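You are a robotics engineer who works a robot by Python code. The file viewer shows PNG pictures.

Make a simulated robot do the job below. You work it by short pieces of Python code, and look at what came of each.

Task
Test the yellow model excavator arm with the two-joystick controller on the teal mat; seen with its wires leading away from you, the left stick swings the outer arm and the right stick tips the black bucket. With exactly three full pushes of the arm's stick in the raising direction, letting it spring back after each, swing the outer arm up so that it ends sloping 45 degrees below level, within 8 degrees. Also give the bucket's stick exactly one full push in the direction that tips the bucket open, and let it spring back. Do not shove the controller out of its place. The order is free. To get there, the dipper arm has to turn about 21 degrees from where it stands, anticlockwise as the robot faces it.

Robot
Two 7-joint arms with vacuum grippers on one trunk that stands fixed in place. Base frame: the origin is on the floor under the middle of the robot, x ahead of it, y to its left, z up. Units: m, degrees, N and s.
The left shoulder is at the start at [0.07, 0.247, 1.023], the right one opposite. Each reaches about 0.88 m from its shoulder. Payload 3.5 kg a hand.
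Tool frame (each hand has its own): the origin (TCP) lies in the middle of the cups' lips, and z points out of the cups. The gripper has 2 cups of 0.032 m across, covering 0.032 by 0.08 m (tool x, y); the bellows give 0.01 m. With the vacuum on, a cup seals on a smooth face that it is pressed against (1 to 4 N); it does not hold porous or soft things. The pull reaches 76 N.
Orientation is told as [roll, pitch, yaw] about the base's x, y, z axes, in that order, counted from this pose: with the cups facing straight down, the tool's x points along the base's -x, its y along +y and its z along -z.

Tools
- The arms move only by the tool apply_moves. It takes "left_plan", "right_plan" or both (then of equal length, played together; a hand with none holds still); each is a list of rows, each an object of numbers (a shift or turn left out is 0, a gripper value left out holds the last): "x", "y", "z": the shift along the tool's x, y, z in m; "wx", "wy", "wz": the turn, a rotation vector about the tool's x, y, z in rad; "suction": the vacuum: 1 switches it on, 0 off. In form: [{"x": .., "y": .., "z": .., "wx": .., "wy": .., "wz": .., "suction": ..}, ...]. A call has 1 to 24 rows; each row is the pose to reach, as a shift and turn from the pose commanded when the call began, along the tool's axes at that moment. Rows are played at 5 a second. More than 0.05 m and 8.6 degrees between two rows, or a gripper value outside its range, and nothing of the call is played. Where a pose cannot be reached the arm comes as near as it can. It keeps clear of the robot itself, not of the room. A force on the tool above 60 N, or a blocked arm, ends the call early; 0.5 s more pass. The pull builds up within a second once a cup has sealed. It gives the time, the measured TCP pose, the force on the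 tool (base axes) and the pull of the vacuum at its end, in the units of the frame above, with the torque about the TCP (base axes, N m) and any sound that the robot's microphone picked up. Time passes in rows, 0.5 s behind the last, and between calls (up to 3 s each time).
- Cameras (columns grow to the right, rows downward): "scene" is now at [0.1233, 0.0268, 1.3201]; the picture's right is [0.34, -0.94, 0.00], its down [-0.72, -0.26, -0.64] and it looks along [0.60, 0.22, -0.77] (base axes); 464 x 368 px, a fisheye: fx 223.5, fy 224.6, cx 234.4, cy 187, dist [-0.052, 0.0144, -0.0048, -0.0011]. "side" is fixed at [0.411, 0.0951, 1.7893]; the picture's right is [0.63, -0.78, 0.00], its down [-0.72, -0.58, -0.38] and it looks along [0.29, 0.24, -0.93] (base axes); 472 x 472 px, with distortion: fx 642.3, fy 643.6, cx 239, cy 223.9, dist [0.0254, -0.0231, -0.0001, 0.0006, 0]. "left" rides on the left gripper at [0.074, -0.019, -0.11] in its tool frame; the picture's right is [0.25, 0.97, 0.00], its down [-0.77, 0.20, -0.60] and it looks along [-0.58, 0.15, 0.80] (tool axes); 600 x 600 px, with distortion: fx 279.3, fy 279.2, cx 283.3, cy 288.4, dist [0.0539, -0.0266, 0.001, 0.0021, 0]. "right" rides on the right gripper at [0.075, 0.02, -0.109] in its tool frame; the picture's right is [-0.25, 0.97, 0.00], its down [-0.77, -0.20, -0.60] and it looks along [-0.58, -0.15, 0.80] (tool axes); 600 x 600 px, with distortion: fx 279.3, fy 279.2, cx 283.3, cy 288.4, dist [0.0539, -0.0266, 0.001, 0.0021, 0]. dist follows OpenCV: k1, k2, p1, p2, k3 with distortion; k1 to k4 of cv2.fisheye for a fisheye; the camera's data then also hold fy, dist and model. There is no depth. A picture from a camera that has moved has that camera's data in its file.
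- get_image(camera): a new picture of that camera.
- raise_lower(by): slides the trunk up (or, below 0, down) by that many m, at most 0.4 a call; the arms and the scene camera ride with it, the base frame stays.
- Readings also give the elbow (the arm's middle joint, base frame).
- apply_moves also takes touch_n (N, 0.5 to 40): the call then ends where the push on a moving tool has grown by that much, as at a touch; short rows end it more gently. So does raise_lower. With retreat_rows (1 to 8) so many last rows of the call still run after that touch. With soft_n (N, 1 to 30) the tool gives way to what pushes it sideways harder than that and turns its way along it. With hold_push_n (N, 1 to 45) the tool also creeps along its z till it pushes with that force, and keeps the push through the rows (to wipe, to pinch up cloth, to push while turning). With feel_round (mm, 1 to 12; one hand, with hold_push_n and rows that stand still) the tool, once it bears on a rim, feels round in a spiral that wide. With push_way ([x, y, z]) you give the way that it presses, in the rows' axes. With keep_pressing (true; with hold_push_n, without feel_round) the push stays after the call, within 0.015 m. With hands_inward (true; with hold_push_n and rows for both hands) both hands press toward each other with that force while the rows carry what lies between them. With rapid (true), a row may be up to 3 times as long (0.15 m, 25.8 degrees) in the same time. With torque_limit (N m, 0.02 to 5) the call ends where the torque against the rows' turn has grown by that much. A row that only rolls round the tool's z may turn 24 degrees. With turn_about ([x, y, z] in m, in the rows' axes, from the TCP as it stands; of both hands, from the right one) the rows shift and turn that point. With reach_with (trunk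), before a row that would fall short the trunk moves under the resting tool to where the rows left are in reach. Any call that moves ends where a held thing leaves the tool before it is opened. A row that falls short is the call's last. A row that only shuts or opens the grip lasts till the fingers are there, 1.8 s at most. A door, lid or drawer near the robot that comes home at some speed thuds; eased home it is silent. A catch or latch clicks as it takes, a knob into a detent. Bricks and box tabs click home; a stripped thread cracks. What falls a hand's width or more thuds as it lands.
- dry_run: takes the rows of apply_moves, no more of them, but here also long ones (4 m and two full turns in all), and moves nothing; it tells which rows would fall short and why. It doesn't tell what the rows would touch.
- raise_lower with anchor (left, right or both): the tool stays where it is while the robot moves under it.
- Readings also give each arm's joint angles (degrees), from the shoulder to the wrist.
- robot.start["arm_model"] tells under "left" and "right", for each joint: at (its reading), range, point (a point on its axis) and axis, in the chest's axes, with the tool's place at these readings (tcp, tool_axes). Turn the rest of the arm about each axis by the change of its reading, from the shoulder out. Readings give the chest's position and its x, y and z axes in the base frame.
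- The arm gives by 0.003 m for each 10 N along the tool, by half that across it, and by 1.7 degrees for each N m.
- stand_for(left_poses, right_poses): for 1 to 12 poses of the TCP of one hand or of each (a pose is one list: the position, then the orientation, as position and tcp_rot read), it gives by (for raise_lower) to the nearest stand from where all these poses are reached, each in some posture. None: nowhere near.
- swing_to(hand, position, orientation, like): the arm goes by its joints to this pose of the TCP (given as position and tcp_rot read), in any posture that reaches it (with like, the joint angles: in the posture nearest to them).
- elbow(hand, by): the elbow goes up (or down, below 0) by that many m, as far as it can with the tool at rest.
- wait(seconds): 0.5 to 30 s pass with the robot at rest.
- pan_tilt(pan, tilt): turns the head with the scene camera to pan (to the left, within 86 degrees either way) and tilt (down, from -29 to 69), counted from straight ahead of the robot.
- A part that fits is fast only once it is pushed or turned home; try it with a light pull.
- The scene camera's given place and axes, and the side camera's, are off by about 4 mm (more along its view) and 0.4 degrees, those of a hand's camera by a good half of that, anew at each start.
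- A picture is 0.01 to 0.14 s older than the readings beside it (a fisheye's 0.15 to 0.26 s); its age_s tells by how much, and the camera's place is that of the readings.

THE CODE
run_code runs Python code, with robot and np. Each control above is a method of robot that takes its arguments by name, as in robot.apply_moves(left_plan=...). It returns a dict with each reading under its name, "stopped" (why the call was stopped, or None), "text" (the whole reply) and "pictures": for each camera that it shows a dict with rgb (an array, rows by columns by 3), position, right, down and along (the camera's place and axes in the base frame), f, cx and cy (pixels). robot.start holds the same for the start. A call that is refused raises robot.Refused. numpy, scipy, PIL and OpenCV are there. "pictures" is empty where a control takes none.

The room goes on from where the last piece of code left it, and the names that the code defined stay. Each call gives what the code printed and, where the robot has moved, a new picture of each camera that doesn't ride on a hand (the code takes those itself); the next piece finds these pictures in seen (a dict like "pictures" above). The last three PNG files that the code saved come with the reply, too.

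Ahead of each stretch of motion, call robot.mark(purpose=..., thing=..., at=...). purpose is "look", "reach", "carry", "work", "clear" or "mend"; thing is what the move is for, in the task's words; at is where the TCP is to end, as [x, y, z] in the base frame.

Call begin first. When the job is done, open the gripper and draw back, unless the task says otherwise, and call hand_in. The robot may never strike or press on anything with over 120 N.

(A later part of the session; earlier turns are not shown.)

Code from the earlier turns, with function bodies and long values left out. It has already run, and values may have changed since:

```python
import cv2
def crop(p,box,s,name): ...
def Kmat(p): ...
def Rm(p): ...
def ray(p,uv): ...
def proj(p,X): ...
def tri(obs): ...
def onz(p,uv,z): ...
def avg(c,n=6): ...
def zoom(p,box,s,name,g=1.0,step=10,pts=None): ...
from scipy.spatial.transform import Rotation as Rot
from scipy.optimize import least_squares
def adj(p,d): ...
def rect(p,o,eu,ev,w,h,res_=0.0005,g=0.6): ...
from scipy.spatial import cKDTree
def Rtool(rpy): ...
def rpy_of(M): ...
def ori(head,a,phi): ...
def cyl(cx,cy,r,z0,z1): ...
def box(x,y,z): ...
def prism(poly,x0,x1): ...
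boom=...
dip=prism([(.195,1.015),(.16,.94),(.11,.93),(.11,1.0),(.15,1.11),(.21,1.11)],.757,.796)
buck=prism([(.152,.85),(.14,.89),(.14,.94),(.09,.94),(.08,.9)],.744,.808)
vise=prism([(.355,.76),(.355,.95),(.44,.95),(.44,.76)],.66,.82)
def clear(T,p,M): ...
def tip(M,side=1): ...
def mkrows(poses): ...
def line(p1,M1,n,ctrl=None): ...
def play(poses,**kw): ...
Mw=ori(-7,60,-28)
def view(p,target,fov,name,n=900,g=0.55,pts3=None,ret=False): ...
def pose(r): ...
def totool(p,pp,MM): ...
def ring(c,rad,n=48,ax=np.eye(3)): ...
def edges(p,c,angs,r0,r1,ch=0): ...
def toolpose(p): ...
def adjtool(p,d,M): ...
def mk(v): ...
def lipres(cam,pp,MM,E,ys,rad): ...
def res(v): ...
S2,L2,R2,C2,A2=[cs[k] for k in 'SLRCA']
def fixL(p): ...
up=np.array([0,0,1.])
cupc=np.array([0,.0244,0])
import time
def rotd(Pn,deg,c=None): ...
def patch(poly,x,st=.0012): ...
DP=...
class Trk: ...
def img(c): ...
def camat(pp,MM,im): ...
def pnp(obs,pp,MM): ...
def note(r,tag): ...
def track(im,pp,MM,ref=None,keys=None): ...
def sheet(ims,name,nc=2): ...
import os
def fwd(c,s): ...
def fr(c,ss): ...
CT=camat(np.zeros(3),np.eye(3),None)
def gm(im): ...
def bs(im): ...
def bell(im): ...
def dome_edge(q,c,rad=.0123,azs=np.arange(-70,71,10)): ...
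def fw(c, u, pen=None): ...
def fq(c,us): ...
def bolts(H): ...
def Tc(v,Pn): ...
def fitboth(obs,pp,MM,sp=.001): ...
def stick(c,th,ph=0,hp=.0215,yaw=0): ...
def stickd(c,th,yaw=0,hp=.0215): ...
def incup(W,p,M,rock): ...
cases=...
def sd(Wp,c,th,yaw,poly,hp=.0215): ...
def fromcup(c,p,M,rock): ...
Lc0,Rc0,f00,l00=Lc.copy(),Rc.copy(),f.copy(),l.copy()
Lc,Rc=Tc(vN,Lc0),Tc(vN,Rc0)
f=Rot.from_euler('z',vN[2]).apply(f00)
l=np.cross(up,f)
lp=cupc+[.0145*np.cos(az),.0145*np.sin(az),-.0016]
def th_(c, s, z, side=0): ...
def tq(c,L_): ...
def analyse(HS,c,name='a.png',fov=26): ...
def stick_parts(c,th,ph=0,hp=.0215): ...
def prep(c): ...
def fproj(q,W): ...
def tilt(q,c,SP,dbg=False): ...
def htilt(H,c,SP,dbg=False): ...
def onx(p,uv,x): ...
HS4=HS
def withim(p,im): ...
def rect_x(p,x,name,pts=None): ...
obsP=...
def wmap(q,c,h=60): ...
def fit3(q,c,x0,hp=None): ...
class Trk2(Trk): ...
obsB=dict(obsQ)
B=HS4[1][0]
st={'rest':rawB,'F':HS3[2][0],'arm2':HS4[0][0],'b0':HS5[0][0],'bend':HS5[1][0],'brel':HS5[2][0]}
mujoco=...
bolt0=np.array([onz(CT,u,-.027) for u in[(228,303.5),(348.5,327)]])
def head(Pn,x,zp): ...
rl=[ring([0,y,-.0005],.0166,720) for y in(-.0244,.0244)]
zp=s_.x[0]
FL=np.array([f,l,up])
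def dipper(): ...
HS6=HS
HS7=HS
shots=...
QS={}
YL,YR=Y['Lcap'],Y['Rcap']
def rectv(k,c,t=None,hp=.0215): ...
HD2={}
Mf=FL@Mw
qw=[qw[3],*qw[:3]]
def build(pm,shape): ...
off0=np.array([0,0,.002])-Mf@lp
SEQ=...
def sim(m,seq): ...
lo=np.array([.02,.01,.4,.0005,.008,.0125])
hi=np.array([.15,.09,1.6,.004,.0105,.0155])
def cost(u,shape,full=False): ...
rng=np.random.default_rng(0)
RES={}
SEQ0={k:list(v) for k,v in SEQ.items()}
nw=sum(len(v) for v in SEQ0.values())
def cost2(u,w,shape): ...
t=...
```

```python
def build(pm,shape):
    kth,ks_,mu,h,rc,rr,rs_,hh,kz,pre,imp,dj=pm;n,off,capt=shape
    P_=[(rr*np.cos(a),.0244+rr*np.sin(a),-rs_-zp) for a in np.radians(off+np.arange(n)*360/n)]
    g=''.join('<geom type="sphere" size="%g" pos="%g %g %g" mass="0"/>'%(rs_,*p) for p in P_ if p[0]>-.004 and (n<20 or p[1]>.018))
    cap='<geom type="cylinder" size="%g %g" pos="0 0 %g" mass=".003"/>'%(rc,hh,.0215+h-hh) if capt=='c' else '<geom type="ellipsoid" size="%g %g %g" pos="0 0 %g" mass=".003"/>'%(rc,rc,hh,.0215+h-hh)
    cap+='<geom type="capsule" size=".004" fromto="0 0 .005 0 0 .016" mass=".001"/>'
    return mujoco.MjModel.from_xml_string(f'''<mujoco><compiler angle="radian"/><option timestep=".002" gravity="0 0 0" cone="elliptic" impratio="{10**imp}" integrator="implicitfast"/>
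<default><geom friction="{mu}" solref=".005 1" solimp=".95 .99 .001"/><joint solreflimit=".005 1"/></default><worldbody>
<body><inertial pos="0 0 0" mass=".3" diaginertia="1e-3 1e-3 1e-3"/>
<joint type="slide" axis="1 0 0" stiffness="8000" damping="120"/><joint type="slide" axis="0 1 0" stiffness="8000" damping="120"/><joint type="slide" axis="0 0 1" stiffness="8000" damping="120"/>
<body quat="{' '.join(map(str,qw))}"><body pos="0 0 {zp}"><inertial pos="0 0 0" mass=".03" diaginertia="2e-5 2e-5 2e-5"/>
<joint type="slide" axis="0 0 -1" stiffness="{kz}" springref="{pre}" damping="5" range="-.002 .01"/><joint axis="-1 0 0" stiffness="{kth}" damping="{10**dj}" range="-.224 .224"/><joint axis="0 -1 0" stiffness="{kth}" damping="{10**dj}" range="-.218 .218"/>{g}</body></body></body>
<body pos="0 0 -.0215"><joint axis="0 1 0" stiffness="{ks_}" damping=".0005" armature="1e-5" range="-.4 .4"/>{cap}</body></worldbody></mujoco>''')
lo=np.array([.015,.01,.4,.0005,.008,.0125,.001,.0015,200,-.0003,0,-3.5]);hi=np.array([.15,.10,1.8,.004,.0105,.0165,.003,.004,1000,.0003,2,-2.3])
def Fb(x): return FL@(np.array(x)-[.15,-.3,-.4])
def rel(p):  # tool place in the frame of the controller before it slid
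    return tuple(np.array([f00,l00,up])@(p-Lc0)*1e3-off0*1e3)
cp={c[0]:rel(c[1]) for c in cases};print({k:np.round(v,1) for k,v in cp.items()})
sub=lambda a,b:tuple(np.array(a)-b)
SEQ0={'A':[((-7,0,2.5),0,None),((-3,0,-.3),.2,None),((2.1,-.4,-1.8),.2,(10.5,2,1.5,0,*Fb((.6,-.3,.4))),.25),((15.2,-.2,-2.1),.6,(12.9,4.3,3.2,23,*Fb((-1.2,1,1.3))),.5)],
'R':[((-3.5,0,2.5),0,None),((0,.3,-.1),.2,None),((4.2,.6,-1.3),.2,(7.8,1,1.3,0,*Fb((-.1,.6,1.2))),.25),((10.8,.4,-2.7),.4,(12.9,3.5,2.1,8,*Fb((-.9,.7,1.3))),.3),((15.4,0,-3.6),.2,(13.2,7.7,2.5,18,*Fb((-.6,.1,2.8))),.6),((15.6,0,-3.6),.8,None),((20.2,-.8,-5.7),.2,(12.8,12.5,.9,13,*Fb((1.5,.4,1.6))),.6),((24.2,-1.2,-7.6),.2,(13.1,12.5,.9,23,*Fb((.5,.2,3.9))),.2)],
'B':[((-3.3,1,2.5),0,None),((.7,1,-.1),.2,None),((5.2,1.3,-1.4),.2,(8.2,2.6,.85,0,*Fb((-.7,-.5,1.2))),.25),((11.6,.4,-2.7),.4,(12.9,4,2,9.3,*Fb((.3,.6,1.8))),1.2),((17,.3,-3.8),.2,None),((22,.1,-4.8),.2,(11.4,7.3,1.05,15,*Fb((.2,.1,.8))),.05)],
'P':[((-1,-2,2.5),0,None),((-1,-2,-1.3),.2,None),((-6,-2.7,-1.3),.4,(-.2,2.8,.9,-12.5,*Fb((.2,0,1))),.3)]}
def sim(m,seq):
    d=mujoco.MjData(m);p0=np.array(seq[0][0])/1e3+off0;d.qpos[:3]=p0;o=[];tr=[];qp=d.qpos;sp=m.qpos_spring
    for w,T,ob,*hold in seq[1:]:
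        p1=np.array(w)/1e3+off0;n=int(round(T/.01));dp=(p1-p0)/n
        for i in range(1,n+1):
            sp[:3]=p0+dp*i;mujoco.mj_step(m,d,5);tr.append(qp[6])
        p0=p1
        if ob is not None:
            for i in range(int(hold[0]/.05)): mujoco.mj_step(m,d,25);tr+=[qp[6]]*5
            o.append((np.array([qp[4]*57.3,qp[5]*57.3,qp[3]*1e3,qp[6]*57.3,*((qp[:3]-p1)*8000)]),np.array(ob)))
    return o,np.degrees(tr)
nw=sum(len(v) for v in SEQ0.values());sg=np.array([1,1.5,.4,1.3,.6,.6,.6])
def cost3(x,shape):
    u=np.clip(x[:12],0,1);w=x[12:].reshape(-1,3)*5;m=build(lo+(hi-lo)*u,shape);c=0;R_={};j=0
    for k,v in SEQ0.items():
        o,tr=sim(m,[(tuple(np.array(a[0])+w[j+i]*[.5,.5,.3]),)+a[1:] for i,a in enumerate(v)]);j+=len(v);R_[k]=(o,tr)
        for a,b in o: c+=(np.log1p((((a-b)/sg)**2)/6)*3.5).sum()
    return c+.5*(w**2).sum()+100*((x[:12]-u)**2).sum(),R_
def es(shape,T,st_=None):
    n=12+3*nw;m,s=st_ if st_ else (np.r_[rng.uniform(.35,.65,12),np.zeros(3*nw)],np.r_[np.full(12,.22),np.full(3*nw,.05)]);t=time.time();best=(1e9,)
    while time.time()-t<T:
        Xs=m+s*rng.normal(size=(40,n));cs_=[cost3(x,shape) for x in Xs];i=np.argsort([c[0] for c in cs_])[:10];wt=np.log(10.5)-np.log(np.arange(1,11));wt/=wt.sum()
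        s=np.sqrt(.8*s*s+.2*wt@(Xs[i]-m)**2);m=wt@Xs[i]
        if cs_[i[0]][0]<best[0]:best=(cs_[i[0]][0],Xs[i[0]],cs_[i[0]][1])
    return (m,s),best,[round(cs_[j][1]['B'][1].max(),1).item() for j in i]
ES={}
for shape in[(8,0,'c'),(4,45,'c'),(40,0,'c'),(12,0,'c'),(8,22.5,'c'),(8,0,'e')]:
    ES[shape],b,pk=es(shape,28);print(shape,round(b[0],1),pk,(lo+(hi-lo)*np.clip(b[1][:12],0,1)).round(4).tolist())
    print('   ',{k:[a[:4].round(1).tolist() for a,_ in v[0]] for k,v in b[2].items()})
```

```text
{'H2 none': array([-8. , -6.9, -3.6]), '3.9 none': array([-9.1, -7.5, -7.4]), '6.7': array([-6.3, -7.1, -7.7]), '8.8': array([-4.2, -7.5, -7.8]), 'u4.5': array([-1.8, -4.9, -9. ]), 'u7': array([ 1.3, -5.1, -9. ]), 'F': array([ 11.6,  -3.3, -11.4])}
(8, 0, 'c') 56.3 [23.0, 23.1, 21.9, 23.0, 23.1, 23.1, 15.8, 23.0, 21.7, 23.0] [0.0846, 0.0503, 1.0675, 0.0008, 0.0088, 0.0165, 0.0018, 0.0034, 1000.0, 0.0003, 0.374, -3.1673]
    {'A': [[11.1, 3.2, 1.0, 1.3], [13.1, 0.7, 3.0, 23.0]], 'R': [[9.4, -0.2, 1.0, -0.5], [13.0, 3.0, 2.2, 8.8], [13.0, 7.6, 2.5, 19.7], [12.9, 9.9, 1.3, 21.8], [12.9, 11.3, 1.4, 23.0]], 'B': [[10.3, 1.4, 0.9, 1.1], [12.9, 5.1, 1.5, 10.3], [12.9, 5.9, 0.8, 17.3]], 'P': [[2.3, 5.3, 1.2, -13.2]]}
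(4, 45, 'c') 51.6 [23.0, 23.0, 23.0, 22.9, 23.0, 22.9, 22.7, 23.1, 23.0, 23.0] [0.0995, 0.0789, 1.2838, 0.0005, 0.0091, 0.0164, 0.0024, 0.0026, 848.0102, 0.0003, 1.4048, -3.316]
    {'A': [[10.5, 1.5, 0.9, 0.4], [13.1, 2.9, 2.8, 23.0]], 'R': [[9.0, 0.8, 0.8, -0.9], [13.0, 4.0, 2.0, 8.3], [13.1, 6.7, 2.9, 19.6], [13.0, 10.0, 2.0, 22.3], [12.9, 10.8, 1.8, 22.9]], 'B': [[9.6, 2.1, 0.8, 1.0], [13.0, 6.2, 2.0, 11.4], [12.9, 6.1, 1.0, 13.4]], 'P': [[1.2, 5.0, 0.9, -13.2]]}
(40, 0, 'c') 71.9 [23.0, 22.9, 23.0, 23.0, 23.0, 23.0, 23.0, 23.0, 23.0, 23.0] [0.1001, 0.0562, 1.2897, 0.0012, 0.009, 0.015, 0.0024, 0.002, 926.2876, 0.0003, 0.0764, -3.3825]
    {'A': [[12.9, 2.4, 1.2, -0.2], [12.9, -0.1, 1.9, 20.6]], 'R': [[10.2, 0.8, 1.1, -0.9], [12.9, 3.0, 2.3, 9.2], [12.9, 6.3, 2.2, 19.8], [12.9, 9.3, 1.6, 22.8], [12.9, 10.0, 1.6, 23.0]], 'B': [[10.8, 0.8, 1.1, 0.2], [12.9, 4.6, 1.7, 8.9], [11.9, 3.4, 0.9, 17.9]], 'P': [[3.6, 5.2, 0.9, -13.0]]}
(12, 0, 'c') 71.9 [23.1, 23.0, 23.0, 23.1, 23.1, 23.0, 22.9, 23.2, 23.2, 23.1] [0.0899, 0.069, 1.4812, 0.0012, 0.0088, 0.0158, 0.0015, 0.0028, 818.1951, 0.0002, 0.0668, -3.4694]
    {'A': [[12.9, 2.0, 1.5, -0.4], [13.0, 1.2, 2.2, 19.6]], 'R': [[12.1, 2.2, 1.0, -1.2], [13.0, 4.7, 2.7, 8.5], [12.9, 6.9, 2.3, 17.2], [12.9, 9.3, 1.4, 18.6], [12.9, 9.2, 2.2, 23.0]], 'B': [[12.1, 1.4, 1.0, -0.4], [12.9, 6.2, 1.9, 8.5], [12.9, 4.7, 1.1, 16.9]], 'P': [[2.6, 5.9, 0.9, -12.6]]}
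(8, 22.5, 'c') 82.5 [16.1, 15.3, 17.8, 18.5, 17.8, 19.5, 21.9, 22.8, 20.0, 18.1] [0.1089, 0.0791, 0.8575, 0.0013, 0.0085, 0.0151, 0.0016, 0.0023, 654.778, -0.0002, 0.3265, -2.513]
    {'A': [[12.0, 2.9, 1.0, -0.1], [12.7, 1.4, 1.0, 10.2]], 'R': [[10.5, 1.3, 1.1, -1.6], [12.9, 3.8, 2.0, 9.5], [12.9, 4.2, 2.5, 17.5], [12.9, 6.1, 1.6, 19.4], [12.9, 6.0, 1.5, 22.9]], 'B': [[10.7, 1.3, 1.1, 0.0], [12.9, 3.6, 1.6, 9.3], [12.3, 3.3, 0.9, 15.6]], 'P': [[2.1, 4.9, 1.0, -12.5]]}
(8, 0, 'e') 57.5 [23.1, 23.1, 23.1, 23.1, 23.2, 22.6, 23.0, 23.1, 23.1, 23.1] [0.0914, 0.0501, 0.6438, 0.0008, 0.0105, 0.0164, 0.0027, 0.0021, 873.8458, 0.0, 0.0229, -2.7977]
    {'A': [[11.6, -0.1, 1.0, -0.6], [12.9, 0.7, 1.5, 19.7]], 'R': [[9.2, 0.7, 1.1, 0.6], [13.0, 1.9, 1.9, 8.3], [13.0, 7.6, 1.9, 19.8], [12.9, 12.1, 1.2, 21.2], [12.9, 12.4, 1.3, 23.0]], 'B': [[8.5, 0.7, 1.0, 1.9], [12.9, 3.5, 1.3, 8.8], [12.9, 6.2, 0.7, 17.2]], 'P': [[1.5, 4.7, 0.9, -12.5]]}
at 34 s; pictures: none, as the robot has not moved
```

```python
def build(pm,shape):
    kth,ks_,mu,h,rc,rr,rs_,hh,kz,pre,imp,dj,rb,zb,mub,dst=pm;n,off,capt=shape
    P_=[(rr*np.cos(a),.0244+rr*np.sin(a),-rs_-zp) for a in np.radians(off+np.arange(n)*360/n)]
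    g=''.join('<geom type="sphere" size="%g" pos="%g %g %g" mass="0" friction="%g"/>'%(rs_,*p,mu) for p in P_ if p[0]>-.004 and (n<20 or p[1]>.018))
    g+='<geom type="cylinder" size="%g" fromto="0 .0244 %g 0 .0244 %g" mass="0" friction="%g"/>'%(rb,-zb-zp,-.018-zp,mub)
    cap='<geom type="cylinder" size="%g %g" pos="0 0 %g" mass=".003"/>'%(rc,hh,.0215+h-hh) if capt=='c' else '<geom type="ellipsoid" size="%g %g %g" pos="0 0 %g" mass=".003"/>'%(rc,rc,hh,.0215+h-hh)
    cap+='<geom type="capsule" size=".004" fromto="0 0 .005 0 0 .016" mass=".001"/>'
    return mujoco.MjModel.from_xml_string(f'''<mujoco><compiler angle="radian"/><option timestep=".002" gravity="0 0 0" cone="elliptic" impratio="{10**imp}" integrator="implicitfast"/>
<default><geom friction=".2" solref=".005 1" solimp=".95 .99 .001"/><joint solreflimit=".005 1"/></default><worldbody>
<body><inertial pos="0 0 0" mass=".3" diaginertia="1e-3 1e-3 1e-3"/>
<joint type="slide" axis="1 0 0" stiffness="8000" damping="120"/><joint type="slide" axis="0 1 0" stiffness="8000" damping="120"/><joint type="slide" axis="0 0 1" stiffness="8000" damping="120"/>
<body quat="{' '.join(map(str,qw))}"><body pos="0 0 {zp}"><inertial pos="0 0 0" mass=".03" diaginertia="2e-5 2e-5 2e-5"/>
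<joint type="slide" axis="0 0 -1" stiffness="{kz}" springref="{pre}" damping="5" range="-.002 .01"/><joint axis="-1 0 0" stiffness="{kth}" damping="{10**dj}" range="-.224 .224"/><joint axis="0 -1 0" stiffness="{kth}" damping="{10**dj}" range="-.218 .218"/>{g}</body></body></body>
<body pos="0 0 -.0215"><joint axis="0 1 0" stiffness="{ks_}" damping="{10**dst}" armature="1e-5" range="-.4 .4"/>{cap}</body></worldbody></mujoco>''')
lo=np.array([.04,.02,.4,0,.008,.0125,.001,.0015,500,-.0003,0,-3.6,.009,.002,.3,-3.7]);hi=np.array([.15,.11,1.8,.003,.0105,.017,.003,.004,1400,.0003,2,-2.5,.0165,.012,1.5,-2.5])
NP=16
SEQ0['U']=[((-16,-7,-7.4),0,None),(cp['3.9 none'],.3,(0,0,0,0,0,0,0),.15),(cp['8.8'],.3,(2.2,0,.2,4,0,0,0),.15)]
SEQ0['V']=[((-13,-6,-6),0,None),((-7.5,-5,-9.2),.2,None),(cp['u4.5'],.2,(3,0,.2,5,0,0,0),.15),(cp['u7'],.2,(5.7,0,.5,8.5,0,0,0),.15)]
nw=sum(len(v) for v in SEQ0.values())
def cost3(x,shape):
    u=np.clip(x[:NP],0,1);w=x[NP:].reshape(-1,3)*5;m=build(lo+(hi-lo)*u,shape);c=0;R_={};j=0
    for k,v in SEQ0.items():
        o,tr=sim(m,[(tuple(np.array(a[0])+w[j+i]*[.5,.5,.3]),)+a[1:] for i,a in enumerate(v)]);j+=len(v);R_[k]=(o,tr)
        for a,b in o: c+=(np.log1p((((a-b)/sg)**2)/20)*10.5).sum()
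    return c+.5*(w**2).sum()+100*((x[:NP]-u)**2).sum(),R_
def es(shape,T,st_=None):
    n=NP+3*nw;m,s=st_ if st_ else (np.r_[rng.uniform(.35,.65,NP),np.zeros(3*nw)],np.r_[np.full(NP,.25),np.full(3*nw,.04)]);t=time.time();best=(1e9,)
    while time.time()-t<T:
        Xs=m+s*rng.normal(size=(48,n));cs_=[cost3(x,shape) for x in Xs];i=np.argsort([c[0] for c in cs_])[:12];wt=np.log(12.5)-np.log(np.arange(1,13));wt/=wt.sum()
        s=np.sqrt(.85*s*s+.15*wt@(Xs[i]-m)**2);m=wt@Xs[i]
        if cs_[i[0]][0]<best[0]:best=(cs_[i[0]][0],Xs[i[0]],cs_[i[0]][1])
    return (m,s),best,[round(cs_[j][1]['B'][1].max(),1).item() for j in i]
BEST={}
def show(shape,b,pk):
    print(shape,round(b[0],1),pk,(lo+(hi-lo)*np.clip(b[1][:NP],0,1)).round(4).tolist())
    print('   ',{k:[a[:4].round(1).tolist() for a,_ in v[0]] for k,v in b[2].items()})
    print('    R',b[2]['R'][1][-125::5].round().tolist(),'\n    B',b[2]['B'][1][-50::4].round().tolist())
for shape in[(8,0,'c'),(4,45,'c'),(8,0,'e'),(4,45,'e'),(6,30,'c'),(6,0,'c')]:
    ES[shape],b,pk=es(shape,45);BEST[shape]=b;show(shape,b,pk)
```

```text
(8, 0, 'c') 63.2 [15.1, 20.2, 23.0, 23.0, 20.9, 23.0, 23.1, 17.8, 23.1, 23.0, 23.0, 23.0] [0.1009, 0.0681, 0.4716, 0.0015, 0.0084, 0.0159, 0.0016, 0.0035, 835.0876, 0.0002, 0.8564, -3.3596, 0.015, 0.0071, 0.9031, -2.7122]
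    {'A': [[12.2, 2.5, 1.4, 1.4], [13.1, 0.6, 2.9, 23.0]], 'R': [[9.1, 0.4, 1.3, -0.6], [13.0, 3.6, 2.2, 8.7], [12.9, 6.5, 2.0, 14.6], [12.9, 9.3, 1.6, 18.7], [12.9, 11.2, 1.8, 23.0]], 'B': [[10.0, 1.1, 1.2, 0.7], [12.9, 5.2, 2.0, 9.8], [12.9, 5.9, 1.1, 14.5]], 'P': [[-0.2, 6.3, 1.6, -11.0]], 'U': [[0.0, -0.0, 0.2, 0.0], [2.3, -1.0, 0.3, 2.2]], 'V': [[3.4, -0.5, 0.4, 3.2], [5.2, -1.3, 0.5, 6.4]]}
    R [14.0, 14.0, 14.0, 16.0, 17.0, 18.0, 19.0, 19.0, 19.0, 19.0, 19.0, 19.0, 19.0, 19.0, 19.0, 19.0, 19.0, 19.0, 21.0, 23.0, 23.0, 23.0, 23.0, 23.0, 23.0] 
    B [10.0, 10.0, 11.0, 12.0, 13.0, 13.0, 13.0, 13.0, 14.0, 14.0, 15.0, 15.0, 15.0]
(4, 45, 'c') 75.4 [23.1, 23.1, 23.0, 23.2, 23.0, 23.1, 23.1, 23.2, 23.2, 23.1, 23.1, 23.2] [0.0983, 0.074, 1.7219, 0.0006, 0.009, 0.0163, 0.0022, 0.003, 969.8323, 0.0001, 0.4898, -2.7711, 0.0154, 0.0064, 0.4258, -3.3473]
    {'A': [[10.6, 2.6, 0.6, 0.8], [13.0, 3.2, 2.3, 22.2]], 'R': [[9.5, 0.8, 0.6, -0.5], [13.0, 3.3, 1.9, 8.5], [13.0, 5.6, 2.2, 18.4], [13.0, 8.4, 1.7, 21.6], [13.1, 10.5, 2.6, 23.1]], 'B': [[9.9, 0.3, 0.6, 0.1], [12.9, 4.8, 1.3, 8.9], [12.9, 4.4, 0.9, 16.8]], 'P': [[0.8, 4.7, 0.5, -11.7]], 'U': [[-0.0, 0.0, 0.1, 0.0], [3.4, -0.4, 0.2, 2.6]], 'V': [[4.1, -1.0, 0.3, 3.3], [6.8, -1.8, 0.3, 8.4]]}
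    R [16.0, 16.0, 16.0, 19.0, 22.0, 23.0, 23.0, 23.0, 23.0, 23.0, 22.0, 22.0, 22.0, 22.0, 22.0, 22.0, 22.0, 22.0, 23.0, 23.0, 23.0, 23.0, 23.0, 23.0, 23.0] 
    B [9.0, 9.0, 10.0, 13.0, 15.0, 17.0, 19.0, 22.0, 22.0, 21.0, 19.0, 17.0, 17.0]
(8, 0, 'e') 76.6 [23.2, 23.1, 23.1, 23.1, 23.1, 23.2, 23.1, 23.1, 23.2, 23.1, 23.1, 23.2] [0.1414, 0.0623, 1.2615, 0.001, 0.0103, 0.0166, 0.0022, 0.0025, 1118.9615, 0.0003, 0.0, -3.1399, 0.0148, 0.0071, 0.7805, -2.6279]
    {'A': [[9.6, 0.3, 1.4, -0.2], [12.9, -0.4, 1.8, 20.5]], 'R': [[7.5, 0.4, 1.5, 0.7], [12.9, 2.8, 1.6, 10.3], [12.9, 5.9, 1.9, 17.0], [12.9, 9.9, 1.3, 20.6], [12.9, 10.3, 1.8, 23.0]], 'B': [[7.6, 1.9, 1.1, 3.4], [12.9, 4.6, 1.4, 7.3], [11.5, 3.2, 0.9, 17.6]], 'P': [[0.9, 4.1, 1.0, -12.6]], 'U': [[-0.0, 0.0, 0.3, 0.0], [0.5, 0.2, 0.3, 0.3]], 'V': [[3.3, -0.8, 0.5, 3.5], [5.6, -1.4, 0.7, 6.8]]}
    R [15.0, 14.0, 14.0, 17.0, 21.0, 23.0, 23.0, 23.0, 23.0, 23.0, 22.0, 22.0, 22.0, 22.0, 21.0, 21.0, 21.0, 21.0, 23.0, 23.0, 23.0, 23.0, 23.0, 23.0, 23.0] 
    B [7.0, 7.0, 9.0, 11.0, 14.0, 17.0, 19.0, 22.0, 23.0, 22.0, 23.0, 19.0, 18.0]
(4, 45, 'e') 76.9 [23.0, 23.1, 23.1, 23.1, 23.2, 23.1, 23.1, 23.1, 23.1, 23.0, 23.2, 23.1] [0.1207, 0.0649, 0.9908, 0.0015, 0.0101, 0.0161, 0.0026, 0.0016, 973.4668, 0.0001, 0.0, -3.3549, 0.0135, 0.0068, 0.7873, -3.0328]
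    {'A': [[10.9, 2.3, 0.7, 0.5], [12.9, 1.6, 1.7, 19.0]], 'R': [[10.3, 0.6, 0.7, 0.5], [13.0, 4.7, 2.0, 8.7], [13.0, 8.6, 1.9, 16.5], [12.9, 12.3, 1.4, 20.8], [12.9, 12.1, 1.5, 23.0]], 'B': [[10.2, 1.9, 0.7, 1.0], [12.9, 6.7, 1.5, 6.7], [12.5, 6.1, 0.8, 16.3]], 'P': [[2.8, 4.9, 0.5, -12.8]], 'U': [[0.0, -0.0, 0.1, 0.0], [0.9, -0.3, 0.2, 0.6]], 'V': [[3.9, -1.7, 0.4, 4.9], [6.7, -1.2, 0.5, 6.9]]}
    R [13.0, 12.0, 13.0, 15.0, 19.0, 22.0, 23.0, 23.0, 23.0, 23.0, 23.0, 22.0, 22.0, 22.0, 21.0, 21.0, 21.0, 21.0, 23.0, 23.0, 23.0, 23.0, 23.0, 23.0, 23.0] 
    B [7.0, 7.0, 8.0, 11.0, 13.0, 16.0, 18.0, 21.0, 23.0, 22.0, 20.0, 17.0, 16.0]
(6, 30, 'c') 90.7 [23.0, 23.0, 23.0, 23.0, 23.0, 21.7, 23.0, 23.0, 23.1, 23.0, 23.0, 23.1] [0.1075, 0.0588, 1.1514, 0.0012, 0.0103, 0.0147, 0.0027, 0.0015, 971.6204, 0.0003, 0.0, -3.4239, 0.0164, 0.0106, 0.7254, -3.0779]
    {'A': [[12.0, 1.9, 1.0, -0.4], [12.9, -0.2, 1.6, 18.7]], 'R': [[9.9, 1.4, 1.0, -0.2], [12.9, 3.3, 1.9, 8.4], [12.9, 5.4, 1.8, 15.8], [12.9, 8.4, 1.5, 21.5], [12.9, 8.5, 1.8, 23.0]], 'B': [[10.4, 1.8, 1.0, 0.2], [12.9, 3.1, 1.4, 7.5], [12.2, 3.3, 0.9, 17.7]], 'P': [[2.6, 4.9, 0.7, -12.6]], 'U': [[0.0, -0.0, 0.3, 0.0], [3.1, 0.5, 0.3, 4.2]], 'V': [[2.9, 0.2, 0.3, 5.6], [5.0, 0.4, 0.3, 9.9]]}
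    R [14.0, 13.0, 14.0, 16.0, 19.0, 22.0, 23.0, 23.0, 23.0, 23.0, 23.0, 23.0, 22.0, 22.0, 22.0, 22.0, 22.0, 22.0, 23.0, 23.0, 23.0, 23.0, 23.0, 23.0, 23.0] 
    B [7.0, 7.0, 9.0, 11.0, 14.0, 16.0, 19.0, 22.0, 23.0, 21.0, 19.0, 17.0, 18.0]
(6, 0, 'c') 130.9 [17.9, 17.6, 22.9, 19.3, 20.6, 16.6, 18.0, 23.0, 14.7, 15.5, 14.9, 15.6] [0.0971, 0.0599, 0.6715, 0.0016, 0.01, 0.0157, 0.003, 0.0019, 647.97, 0.0002, 0.1317, -3.0803, 0.0153, 0.0076, 1.1271, -3.2595]
    {'A': [[12.9, 1.5, 2.1, -1.7], [9.2, -1.0, 1.2, 12.3]], 'R': [[10.7, 0.6, 1.7, -0.3], [12.9, 2.3, 2.5, 10.8], [12.9, 4.2, 2.3, 22.4], [12.7, 8.2, 1.5, 17.6], [12.9, 9.4, 2.1, 22.5]], 'B': [[10.8, 0.1, 1.8, -0.6], [12.8, 3.8, 2.2, 10.9], [12.7, 3.3, 1.0, 11.5]], 'P': [[3.6, 5.3, 1.5, -12.8]], 'U': [[0.0, 0.0, 0.2, 0.0], [2.9, -0.5, 0.3, 4.0]], 'V': [[3.5, -1.4, 0.5, 4.5], [5.2, -0.1, 0.5, 10.4]]}
    R [21.0, 21.0, 21.0, 23.0, 17.0, 17.0, 18.0, 18.0, 18.0, 18.0, 18.0, 18.0, 18.0, 18.0, 18.0, 18.0, 18.0, 18.0, 19.0, 21.0, 23.0, 23.0, 23.0, 23.0, 22.0] 
    B [11.0, 11.0, 13.0, 17.0, 19.0, 22.0, 20.0, 15.0, 15.0, 15.0, 9.0, 12.0, 12.0]
at 34 s; pictures: none, as the robot has not moved
```

```python
def unhead(Pn,x,zp):
    pv=np.array([0,0,zp]);return (Pn+[0,0,x[2]]-pv)@Rot.from_rotvec([-x[0],-x[1],0]).as_matrix()+pv
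disc=np.array([[a,b,z] for a in np.arange(-.0095,.0096,.0002) for b in np.arange(-.0095,.0096,.0002) if a*a+b*b<=.0095**2 for z in(.0016,)])
print('z bins',list(range(2,-22,-2)))
for k,t in[('b0',0),('arm1',23),('16.5',18),('20.5',13),('23.5',23),('bend',15)]:
    q,p,M=QS[k];c=Lc if shots[k][2]=='L' else YR+[.0003,0,.0002]
    W=(disc+[0,0,.0215])@Rot.from_rotvec(np.radians(t)*l).as_matrix().T+c-[0,0,.0215]
    u=(unhead((W-p)@M,HD2[k],zp)-cupc)*1e3;rr=np.hypot(u[:,0],u[:,1]);az_=np.degrees(np.arctan2(u[:,1],u[:,0]));o=[]
    for z in range(2,-22,-2):
        m=np.abs(u[:,2]-z)<.5
        o.append('%4.1f@%3.0f'%(rr[m].min(),az_[m][rr[m].argmin()]) if m.any() else '   --   ')
    print('%5s'%k,' '.join(o))
sheet([view(QS[k][0],(Lc if shots[k][2]=='L' else Rc)+.008*f+[0,0,.002],24,None,n=560,g=.45)['im'] for k in['16.5','20.5','23.5','bend']],'a.png')
```

```text
z bins [2, 0, -2, -4, -6, -8, -10, -12, -14, -16, -18, -20]
   b0 13.4@ 24 14.6@ 24 15.8@ 21 17.0@ 24 18.3@ 25 19.4@ 21 20.7@ 24    --       --       --       --       --   
 arm1 16.5@ 34 16.9@ 34 17.4@ 32 17.8@ 34 18.3@ 30    --       --       --       --       --       --       --   
 16.5 15.7@ 30 16.2@ 29 16.7@ 32 17.2@ 32 17.7@ 31 18.2@ 30 18.7@ 32    --       --       --       --       --   
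 20.5    --    15.9@ 40 15.8@ 30 16.3@ 29 16.8@ 28 17.2@ 28 17.7@ 27 18.2@ 26 18.7@ 26 19.2@ 29 19.6@ 29    --   
 23.5    --    16.6@ 36 16.7@ 35 16.9@ 34 17.1@ 35 17.3@ 34 17.5@ 35 17.7@ 34 17.9@ 32 18.1@ 32 18.3@ 33    --   
 bend    --       --    16.9@ 31 17.5@ 29 18.1@ 27 18.7@ 30 19.2@ 29 19.8@ 31 20.4@ 31 20.9@ 28 21.5@ 31    --
at 34 s; pictures: a.png
```

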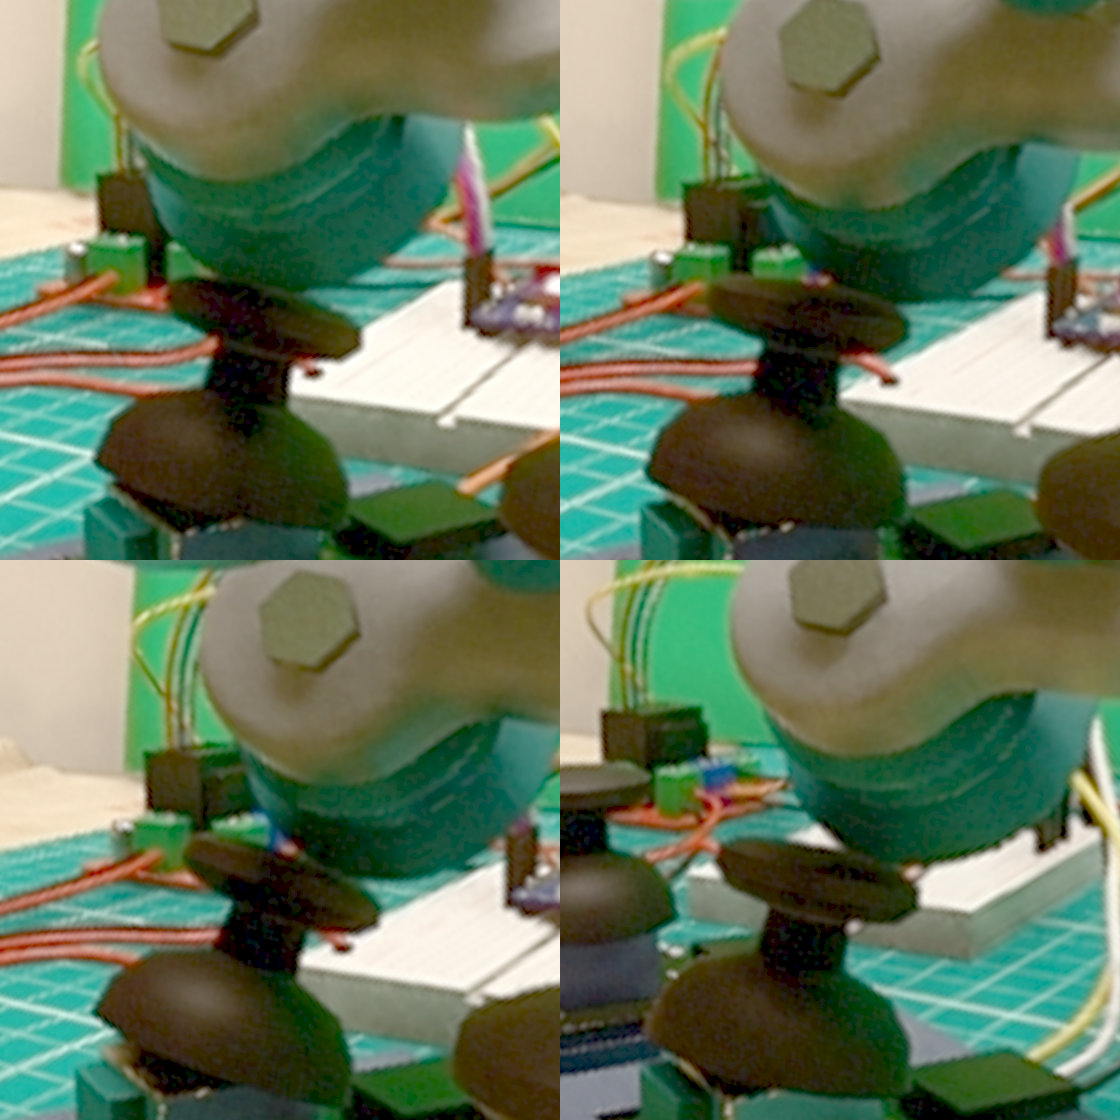

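```python
def build(pm,shape):
    kth,ks_,mu,h,rc,ro,rs_,hh,kz,pre,imp,dj,off,zo,tc,dst=pm;n,capt=shape;rr=ro-rs_
    P_=[(rr*np.cos(a),.0244+rr*np.sin(a),zo-rs_-zp) for a in np.radians((off+np.arange(n))*360/n)]
    g=''.join('<geom type="sphere" size="%g" pos="%g %g %g" mass="0" friction="%g"/>'%(rs_,*p,mu) for p in P_ if p[0]>-.004 and (n<20 or p[1]>.018))
    cap='<geom type="cylinder" size="%g %g" pos="0 0 %g" mass=".003"/>'%(rc,hh,.0215+h-hh) if capt=='c' else '<geom type="ellipsoid" size="%g %g %g" pos="0 0 %g" mass=".003"/>'%(rc,rc,hh,.0215+h-hh)
    cap+='<geom type="capsule" size=".004" fromto="0 0 .005 0 0 .016" mass=".001"/>'
    return mujoco.MjModel.from_xml_string(f'''<mujoco><compiler angle="radian"/><option timestep=".002" gravity="0 0 0" cone="elliptic" impratio="{10**imp}" integrator="implicitfast"/>
<default><geom friction=".2" solref="{tc} 1" solimp=".95 .99 .001"/><joint solreflimit=".005 1"/></default><worldbody>
<body><inertial pos="0 0 0" mass=".3" diaginertia="1e-3 1e-3 1e-3"/>
<joint type="slide" axis="1 0 0" stiffness="8000" damping="120"/><joint type="slide" axis="0 1 0" stiffness="8000" damping="120"/><joint type="slide" axis="0 0 1" stiffness="8000" damping="120"/>
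<body quat="{' '.join(map(str,qw))}"><body pos="0 0 {zp}"><inertial pos="0 0 0" mass=".03" diaginertia="2e-5 2e-5 2e-5"/>
<joint type="slide" axis="0 0 -1" stiffness="{kz}" springref="{pre}" damping="5" range="-.002 .01"/><joint axis="-1 0 0" stiffness="{kth}" damping="{10**dj}" range="-.224 .224"/><joint axis="0 -1 0" stiffness="{kth}" damping="{10**dj}" range="-.218 .218"/>{g}</body></body></body>
<body pos="0 0 -.0215"><joint axis="0 1 0" stiffness="{ks_}" damping="{10**dst}" armature="1e-5" range="-.4 .4"/>{cap}</body></worldbody></mujoco>''')
lo=np.array([.04,.02,.4,0,.008,.014,.001,.0015,500,-.0003,0,-3.6,-.6,-.002,.004,-3.7]);hi=np.array([.15,.11,1.8,.005,.0105,.0195,.009,.008,1400,.0003,2,-2.5,.6,.001,.015,-2.5])
ES={};BEST={}
for shape in[(3,'c'),(4,'c'),(6,'c'),(3,'e'),(4,'e'),(6,'e'),(24,'e')]:
    ES[shape],b,pk=es(shape,50);BEST[shape]=b;show(shape,b,pk)
```

```text
(3, 'c') 90.6 [23.0, 23.1, 23.0, 22.5, 23.1, 23.0, 23.0, 23.0, 23.0, 23.1, 23.0, 23.1] [0.0888, 0.0697, 0.9815, 0.0044, 0.008, 0.0156, 0.0026, 0.0049, 1091.2462, 0.0002, 0.4258, -2.6196, 0.3779, -0.0017, 0.0099, -3.3044]
    {'A': [[11.6, 3.3, 0.7, 1.0], [13.0, 2.6, 1.8, 22.0]], 'R': [[10.8, 1.3, 0.7, -0.9], [13.0, 4.6, 2.0, 8.0], [13.0, 7.9, 1.8, 15.3], [12.9, 10.7, 1.6, 21.5], [13.0, 11.0, 2.1, 23.1]], 'B': [[11.5, 2.2, 0.7, 0.7], [12.9, 5.1, 1.4, 7.8], [12.9, 6.2, 0.9, 17.3]], 'P': [[3.1, 5.6, 0.5, -11.9]], 'U': [[0.0, -0.0, 0.2, 0.0], [2.4, -0.5, 0.3, 1.7]], 'V': [[5.1, -1.6, 0.4, 5.1], [8.4, -1.6, 0.5, 7.8]]}
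    R [14.0, 14.0, 14.0, 16.0, 19.0, 21.0, 23.0, 23.0, 23.0, 23.0, 23.0, 22.0, 22.0, 22.0, 22.0, 22.0, 21.0, 22.0, 23.0, 23.0, 23.0, 23.0, 23.0, 23.0, 23.0] 
    B [8.0, 8.0, 9.0, 11.0, 13.0, 16.0, 18.0, 20.0, 23.0, 22.0, 22.0, 19.0, 17.0]
(4, 'c') 85.7 [23.0, 20.5, 23.0, 23.1, 23.1, 23.0, 23.1, 23.1, 23.2, 22.6, 23.1, 23.0] [0.1273, 0.0841, 1.3277, 0.0046, 0.0083, 0.0151, 0.0023, 0.008, 1014.1712, 0.0001, 0.4635, -2.7347, 0.5482, -0.002, 0.004, -2.8753]
    {'A': [[9.9, 3.3, 0.7, 3.2], [12.9, 3.2, 1.6, 22.7]], 'R': [[9.4, 1.3, 0.7, 1.2], [12.9, 4.5, 1.7, 9.0], [13.0, 4.6, 2.1, 16.9], [12.9, 8.6, 1.7, 22.2], [12.9, 11.3, 1.3, 22.9]], 'B': [[9.9, 2.3, 0.7, 1.7], [12.9, 5.5, 1.3, 10.3], [10.1, 4.5, 0.6, 13.7]], 'P': [[1.9, 4.5, 0.5, -12.5]], 'U': [[0.0, -0.0, 0.1, 0.0], [3.0, -0.8, 0.2, 2.8]], 'V': [[4.9, 0.1, 0.2, 5.5], [7.4, -0.9, 0.3, 9.8]]}
    R [17.0, 17.0, 17.0, 19.0, 22.0, 23.0, 23.0, 23.0, 23.0, 23.0, 23.0, 23.0, 23.0, 23.0, 22.0, 22.0, 22.0, 22.0, 23.0, 23.0, 23.0, 23.0, 23.0, 23.0, 23.0] 
    B [10.0, 10.0, 11.0, 13.0, 15.0, 16.0, 18.0, 21.0, 21.0, 15.0, 14.0, 14.0, 14.0]
(6, 'c') 92.8 [23.1, 23.0, 23.1, 23.2, 23.1, 23.1, 23.0, 23.1, 23.2, 23.2, 23.3, 23.0] [0.0908, 0.0634, 1.8, 0.0011, 0.0081, 0.0187, 0.003, 0.0015, 725.7183, 0.0001, 0.6511, -3.6, -0.142, 0.001, 0.0085, -2.5]
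    {'A': [[9.6, 2.1, 1.5, 1.9], [13.0, 0.3, 2.0, 22.9]], 'R': [[9.4, -0.1, 1.0, -1.0], [12.9, 4.5, 1.7, 10.9], [13.0, 6.3, 2.2, 20.2], [12.9, 10.1, 1.7, 20.6], [12.9, 10.2, 1.9, 23.0]], 'B': [[9.6, 0.4, 0.7, 0.9], [12.9, 5.0, 1.2, 9.8], [12.9, 4.8, 0.9, 17.0]], 'P': [[0.6, 4.3, 1.2, -13.9]], 'U': [[-0.0, -0.0, 0.1, 0.0], [0.0, -0.0, 0.1, 0.0]], 'V': [[1.6, -0.4, 0.0, 1.9], [4.7, 0.1, -0.2, 6.9]]}
    R [19.0, 18.0, 18.0, 21.0, 23.0, 22.0, 23.0, 22.0, 22.0, 22.0, 22.0, 22.0, 21.0, 21.0, 21.0, 21.0, 21.0, 21.0, 23.0, 22.0, 23.0, 23.0, 23.0, 23.0, 23.0] 
    B [10.0, 10.0, 12.0, 14.0, 17.0, 19.0, 22.0, 23.0, 23.0, 21.0, 19.0, 17.0, 17.0]
(3, 'e') 126.6 [23.2, 23.1, 23.2, 23.1, 23.2, 23.1, 23.1, 23.3, 23.1, 23.2, 23.2, 23.2] [0.0943, 0.0242, 1.8, 0.0, 0.0104, 0.0195, 0.0034, 0.0024, 692.902, 0.0003, 1.3658, -3.2788, 0.3249, -0.0006, 0.0078, -3.0285]
    {'A': [[8.4, 3.7, 0.7, 1.5], [11.4, 2.6, 0.9, 22.9]], 'R': [[7.6, -1.5, 0.9, -1.3], [12.9, 2.6, 1.4, 8.9], [12.9, 5.0, 2.3, 20.7], [13.0, 8.8, 2.7, 23.1], [13.0, 9.8, 2.6, 23.1]], 'B': [[8.3, 0.6, 0.8, 0.1], [12.9, 4.7, 1.1, 11.1], [12.8, 5.7, 0.9, 23.0]], 'P': [[0.8, 2.7, 0.4, -14.1]], 'U': [[0.0, 0.0, 0.3, 0.0], [1.7, -0.5, 0.3, 3.7]], 'V': [[1.7, -0.2, 0.3, 5.7], [2.9, 0.0, 0.3, 10.3]]}
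    R [21.0, 21.0, 21.0, 23.0, 23.0, 23.0, 23.0, 23.0, 23.0, 23.0, 23.0, 23.0, 23.0, 23.0, 23.0, 23.0, 23.0, 23.0, 23.0, 23.0, 23.0, 23.0, 23.0, 23.0, 23.0] 
    B [11.0, 11.0, 13.0, 16.0, 19.0, 21.0, 23.0, 23.0, 23.0, 23.0, 23.0, 23.0, 23.0]
(4, 'e') 89.1 [23.1, 23.0, 23.1, 23.1, 23.1, 23.1, 23.0, 23.1, 23.1, 23.0, 23.1, 23.2] [0.1189, 0.0475, 0.9038, 0.0021, 0.0092, 0.0187, 0.0045, 0.0015, 1105.3869, 0.0001, 0.0, -2.7321, 0.5737, 0.001, 0.0045, -3.7]
    {'A': [[10.3, 2.2, 0.6, 0.5], [12.9, 2.8, 1.2, 21.0]], 'R': [[9.9, 1.4, 0.7, 0.1], [12.9, 5.4, 1.4, 9.3], [12.9, 7.9, 1.3, 19.0], [12.9, 11.6, 1.0, 21.2], [13.0, 12.2, 1.7, 23.1]], 'B': [[9.8, 2.2, 0.6, 1.7], [12.9, 6.1, 1.1, 9.0], [12.9, 5.6, 0.8, 22.4]], 'P': [[2.7, 5.4, 0.4, -13.4]], 'U': [[0.0, 0.0, 0.1, 0.0], [1.8, -0.6, 0.2, 4.3]], 'V': [[2.8, -0.8, 0.2, 3.8], [5.2, -0.6, 0.3, 8.1]]}
    R [16.0, 16.0, 16.0, 19.0, 22.0, 23.0, 23.0, 23.0, 23.0, 23.0, 23.0, 22.0, 22.0, 22.0, 22.0, 21.0, 21.0, 21.0, 23.0, 23.0, 23.0, 23.0, 23.0, 23.0, 23.0] 
    B [9.0, 9.0, 11.0, 13.0, 15.0, 18.0, 20.0, 22.0, 23.0, 23.0, 23.0, 23.0, 22.0]
(6, 'e') 92.2 [23.0, 23.1, 23.1, 23.0, 23.1, 23.1, 23.0, 23.1, 23.1, 23.0, 23.1, 23.1] [0.142, 0.0574, 0.9992, 0.004, 0.0105, 0.0163, 0.0029, 0.0024, 1170.5432, 0.0003, 0.0, -3.0216, -0.3029, -0.0017, 0.0043, -2.6991]
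    {'A': [[10.8, 2.9, 0.9, 1.4], [12.9, 1.1, 1.5, 20.7]], 'R': [[9.8, 2.0, 0.9, 0.5], [12.9, 4.6, 1.9, 7.6], [12.9, 8.8, 1.9, 16.9], [12.9, 12.5, 1.5, 22.5], [13.0, 12.4, 2.2, 23.1]], 'B': [[10.4, 1.3, 1.0, 1.3], [12.9, 6.4, 1.7, 8.5], [12.9, 6.3, 1.2, 23.0]], 'P': [[2.8, 3.6, 0.6, -11.9]], 'U': [[-0.0, -0.0, 0.3, 0.0], [1.4, 0.3, 0.4, 1.2]], 'V': [[2.3, 0.9, 0.4, 3.0], [4.8, 0.8, 0.4, 7.4]]}
    R [14.0, 14.0, 14.0, 17.0, 20.0, 23.0, 23.0, 23.0, 23.0, 23.0, 23.0, 23.0, 23.0, 23.0, 23.0, 23.0, 22.0, 23.0, 23.0, 23.0, 23.0, 23.0, 23.0, 23.0, 23.0] 
    B [9.0, 9.0, 10.0, 12.0, 14.0, 16.0, 19.0, 21.0, 23.0, 23.0, 23.0, 23.0, 23.0]
(24, 'e') 107.7 [23.1, 23.1, 23.1, 23.2, 23.0, 23.1, 23.0, 23.2, 23.1, 23.1, 18.7, 23.1] [0.083, 0.0644, 1.2097, 0.0021, 0.0101, 0.017, 0.0026, 0.0024, 837.8151, 0.0001, 0.0, -3.0673, 0.6, -0.0007, 0.0075, -2.5969]
    {'A': [[12.5, 2.1, 0.8, -0.0], [12.9, -1.6, 1.7, 16.5]], 'R': [[11.7, 0.9, 0.9, -1.4], [13.0, 5.0, 2.4, 8.8], [12.9, 7.4, 1.9, 15.5], [12.9, 10.0, 1.3, 19.5], [12.9, 9.0, 1.6, 23.0]], 'B': [[12.1, 1.2, 0.9, -0.6], [12.9, 6.4, 1.7, 7.8], [12.9, 3.7, 0.8, 14.9]], 'P': [[3.5, 5.2, 0.6, -10.9]], 'U': [[-0.0, 0.0, 0.1, 0.0], [4.6, -0.6, 0.3, 2.8]], 'V': [[3.7, -0.2, 0.1, 6.2], [5.7, 0.9, 0.1, 10.9]]}
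    R [13.0, 13.0, 13.0, 16.0, 19.0, 21.0, 22.0, 22.0, 21.0, 21.0, 21.0, 21.0, 20.0, 20.0, 20.0, 20.0, 19.0, 20.0, 21.0, 23.0, 23.0, 23.0, 23.0, 23.0, 23.0] 
    B [8.0, 8.0, 9.0, 12.0, 14.0, 16.0, 18.0, 20.0, 22.0, 22.0, 20.0, 17.0, 15.0]
at 34 s; pictures: none, as the robot has not moved
```

```python
bk2=rotd(buck,6,np.array([0,.146,.946]))
for a in(0,-3,-6,-10):
    Ta=cKDTree(np.vstack([boom,rotd(dip,a),rotd(bk2,a),vise]));print(a,clear(Ta,th_(Lc,-7,-1.6,-3.5),Mw),clear(Ta,th_(Lc,8,-2),Mw))
angs=np.arange(-15,52,.25);tC=Trk(C2,DP)
log=[];target=-1.5
robot.mark(purpose='mend',thing="the arm's stick (left stick): lower the outer arm, which rose too far",at=th_(Lc,-7,-1.6,-3.5).tolist())
r=play(tq(Lc,[(-1,1,-2),(-1,-1.5,-2),(-4,-1.6,-2.8),(-7,-1.6,-3.5)]));note(r,'pull')
seq=[];n=0
for i in range(16):
    pc=img('scene');a,c=tC(pc['rgb']);seq.append((i*.7-pc['age_s'],a));log.append((a,c,pc['age_s']))
    if c<.6:break
    if len(seq)>=2:
        z=np.array(seq[-3:]);rate=-np.polyfit(z[:,0],z[:,1],1)[0]
        if rate<1.2 and len(seq)>=3:break
        if rate>=1.2:
            left=(a-target)/rate-1.03-pc['age_s']
            if left<1.0: n=int(max(0,round(left/.2)));log.append((rate,left,n));break
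r=play(tq(Lc,[(-7,-1.6,-3.5)]*n+[(-7,3,-2),(-7,3,0)]));note(r,'release')
log.append(dipper())
for x in log:print(x)
H=img('left');analyse([(H,-7)],Lc,fov=30)
```

```text
0 {'cups': 40, 'body': 29, 'cam': 57, 'wrist': 46} {'cups': 50, 'body': 27, 'cam': 47, 'wrist': 41}
-3 {'cups': 40, 'body': 29, 'cam': 50, 'wrist': 46} {'cups': 47, 'body': 27, 'cam': 38, 'wrist': 41}
-6 {'cups': 36, 'body': 29, 'cam': 44, 'wrist': 46} {'cups': 37, 'body': 27, 'cam': 31, 'wrist': 41}
-10 {'cups': 23, 'body': 21, 'cam': 39, 'wrist': 46} {'cups': 26, 'body': 17, 'cam': 25, 'wrist': 41}
('pull', 35.1, [-0.5, 0.1, 0.7], [0.8324, 0.2313, 0.8198], None)
(39.27, 0.849, 0.19)
(33.66, 0.812, 0.2)
(28.25, 0.894, 0.195)
(22.94, 0.893, 0.209)
(16.98, 0.929, 0.209)
(10.21, 0.954, 0.2)
(np.float64(9.035877556530265), np.float64(0.06594496237248565), 0)
('release', 39.9, [-0.2, 0.3, -0.3], [0.8329, 0.2348, 0.8242], None)
((-0.12, 0.956), (-0.08, 0.981), (-0.22, 0.927))
-7 along,left,up [-6.3 -0.3  2.9] pnp-read [-0.8 -1.5  0.5] (9, np.float64(1.7)) (np.float64(-18.9), array([2.5, 2.9]), array([-3.7, -1.8])) [[0.0, 0.6], [-0.2, -0.4]]
at 40 s; pictures: scene, side, a.png
```

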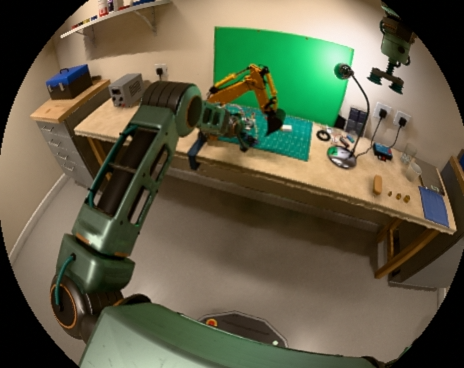

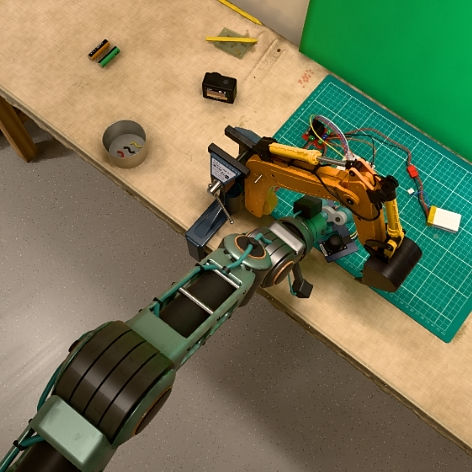

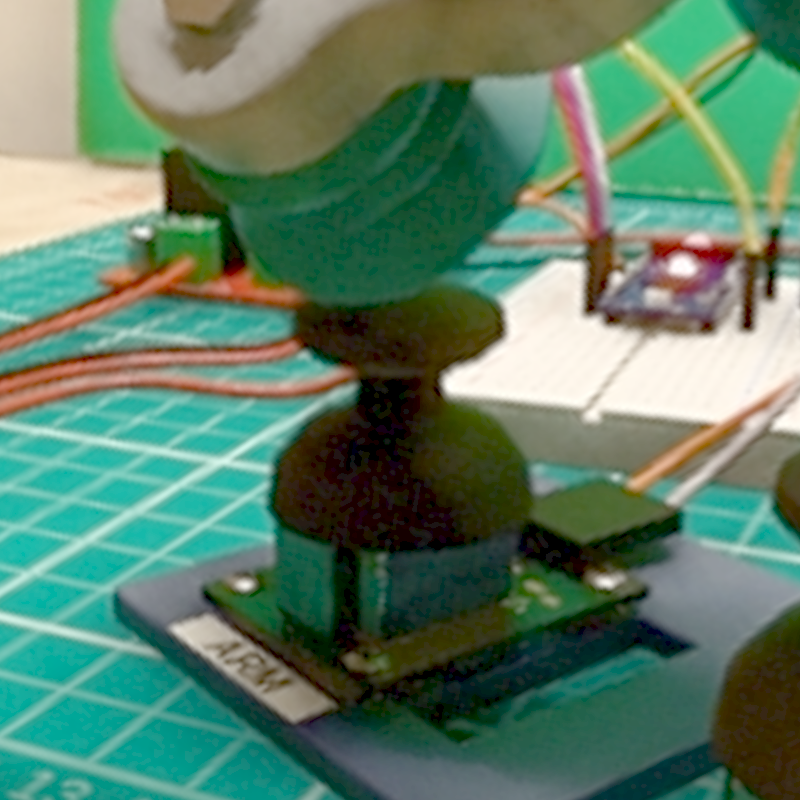

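```python
log=[];HS=[]
robot.mark(purpose='work',thing="the arm's stick (left stick), third full push",at=th_(Lc,16,-3).tolist())
r=play(tq(Lc,[(-6.5,1.3),(-3,-.5),(1,-2.1)]));note(r,'touch')
H=img('left');HS.append((H,1));b=bolts(H);log.append(b)
if b[1][1]-b[0][1]>10:
    r=play(tq(Lc,[(5,-2.3),(10,-2.6),(16,-3.1)]));note(r,'full')
    HS.append((img('left'),16))
    r=play(tq(Lc,[(8,2.5),(-2,6)]));note(r,'release')
    HS.append((img('left'),0))
log.append(dipper())
for x in log:print(x)
HS8=HS;analyse(HS,Lc,fov=30)
if len(HS)>1:
    sv=(obsB,B);obsB=dict(obsP);B=HS4[0][0];ims=[]
    for H in(HS4[0][0],HS[1][0]):
        p,M,q,e=track(H['rgb'],*toolpose(H));print(e,(FL@(p-th_(Lc,0,0))*1e3).round(1))
        ims.append(view(q,Lc-[0,0,.009]+.003*f,23,None,n=520,g=.4,pts3=np.vstack(stick_parts(Lc,23)))['im'])
    sheet(ims,'b.png');obsB,B=sv
```

```text
('touch', 40.9, [0.1, -0.7, 1.7], [0.8416, 0.2308, 0.8191], None)
[[-2.0, -6.0], [-1.8, 9.0]]
('full', 42.0, [-1.0, 0.6, 1.1], [0.8551, 0.2223, 0.8193], None)
('release', 43.1, [-0.8, -0.1, -0.2], [0.8382, 0.2323, 0.8276], None)
((4.15, 0.951), (4.36, 0.949), (4.07, 0.777))
1 along,left,up [ 1.6  0.2 -2. ] pnp-read [-0.1  0.4  0.5] (8, np.float64(1.2)) (np.float64(-18.9), array([0.5, 1.1]), array([-5.9, -4.4])) [[-2.0, -6.0], [-1.8, 9.0]]
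16 along,left,up [17.1 -0.7 -2.8] pnp-read [ 1.  -0.4  1.5] (5, np.float64(1.9)) (np.float64(-19.5), array([9.8, 9.2]), array([ 9., -1.])) [[-1.2, -7.4], [-0.4, 5.0]]
0 along,left,up [-2.  -0.4  5.4] pnp-read [ 0.8 -0.7  0.8] (8, np.float64(1.3)) (np.float64(-19.0), array([3. , 4.2]), array([-2.1, -2.2])) [[0.4, 2.6], [-0.2, -1.6]]
(8, np.float64(1.6)) [15.1 -0.2 -2.1]
(7, np.float64(1.3)) [16.8 -0.9 -2.8]
at 43 s; pictures: scene, side, a.png, b.png
```

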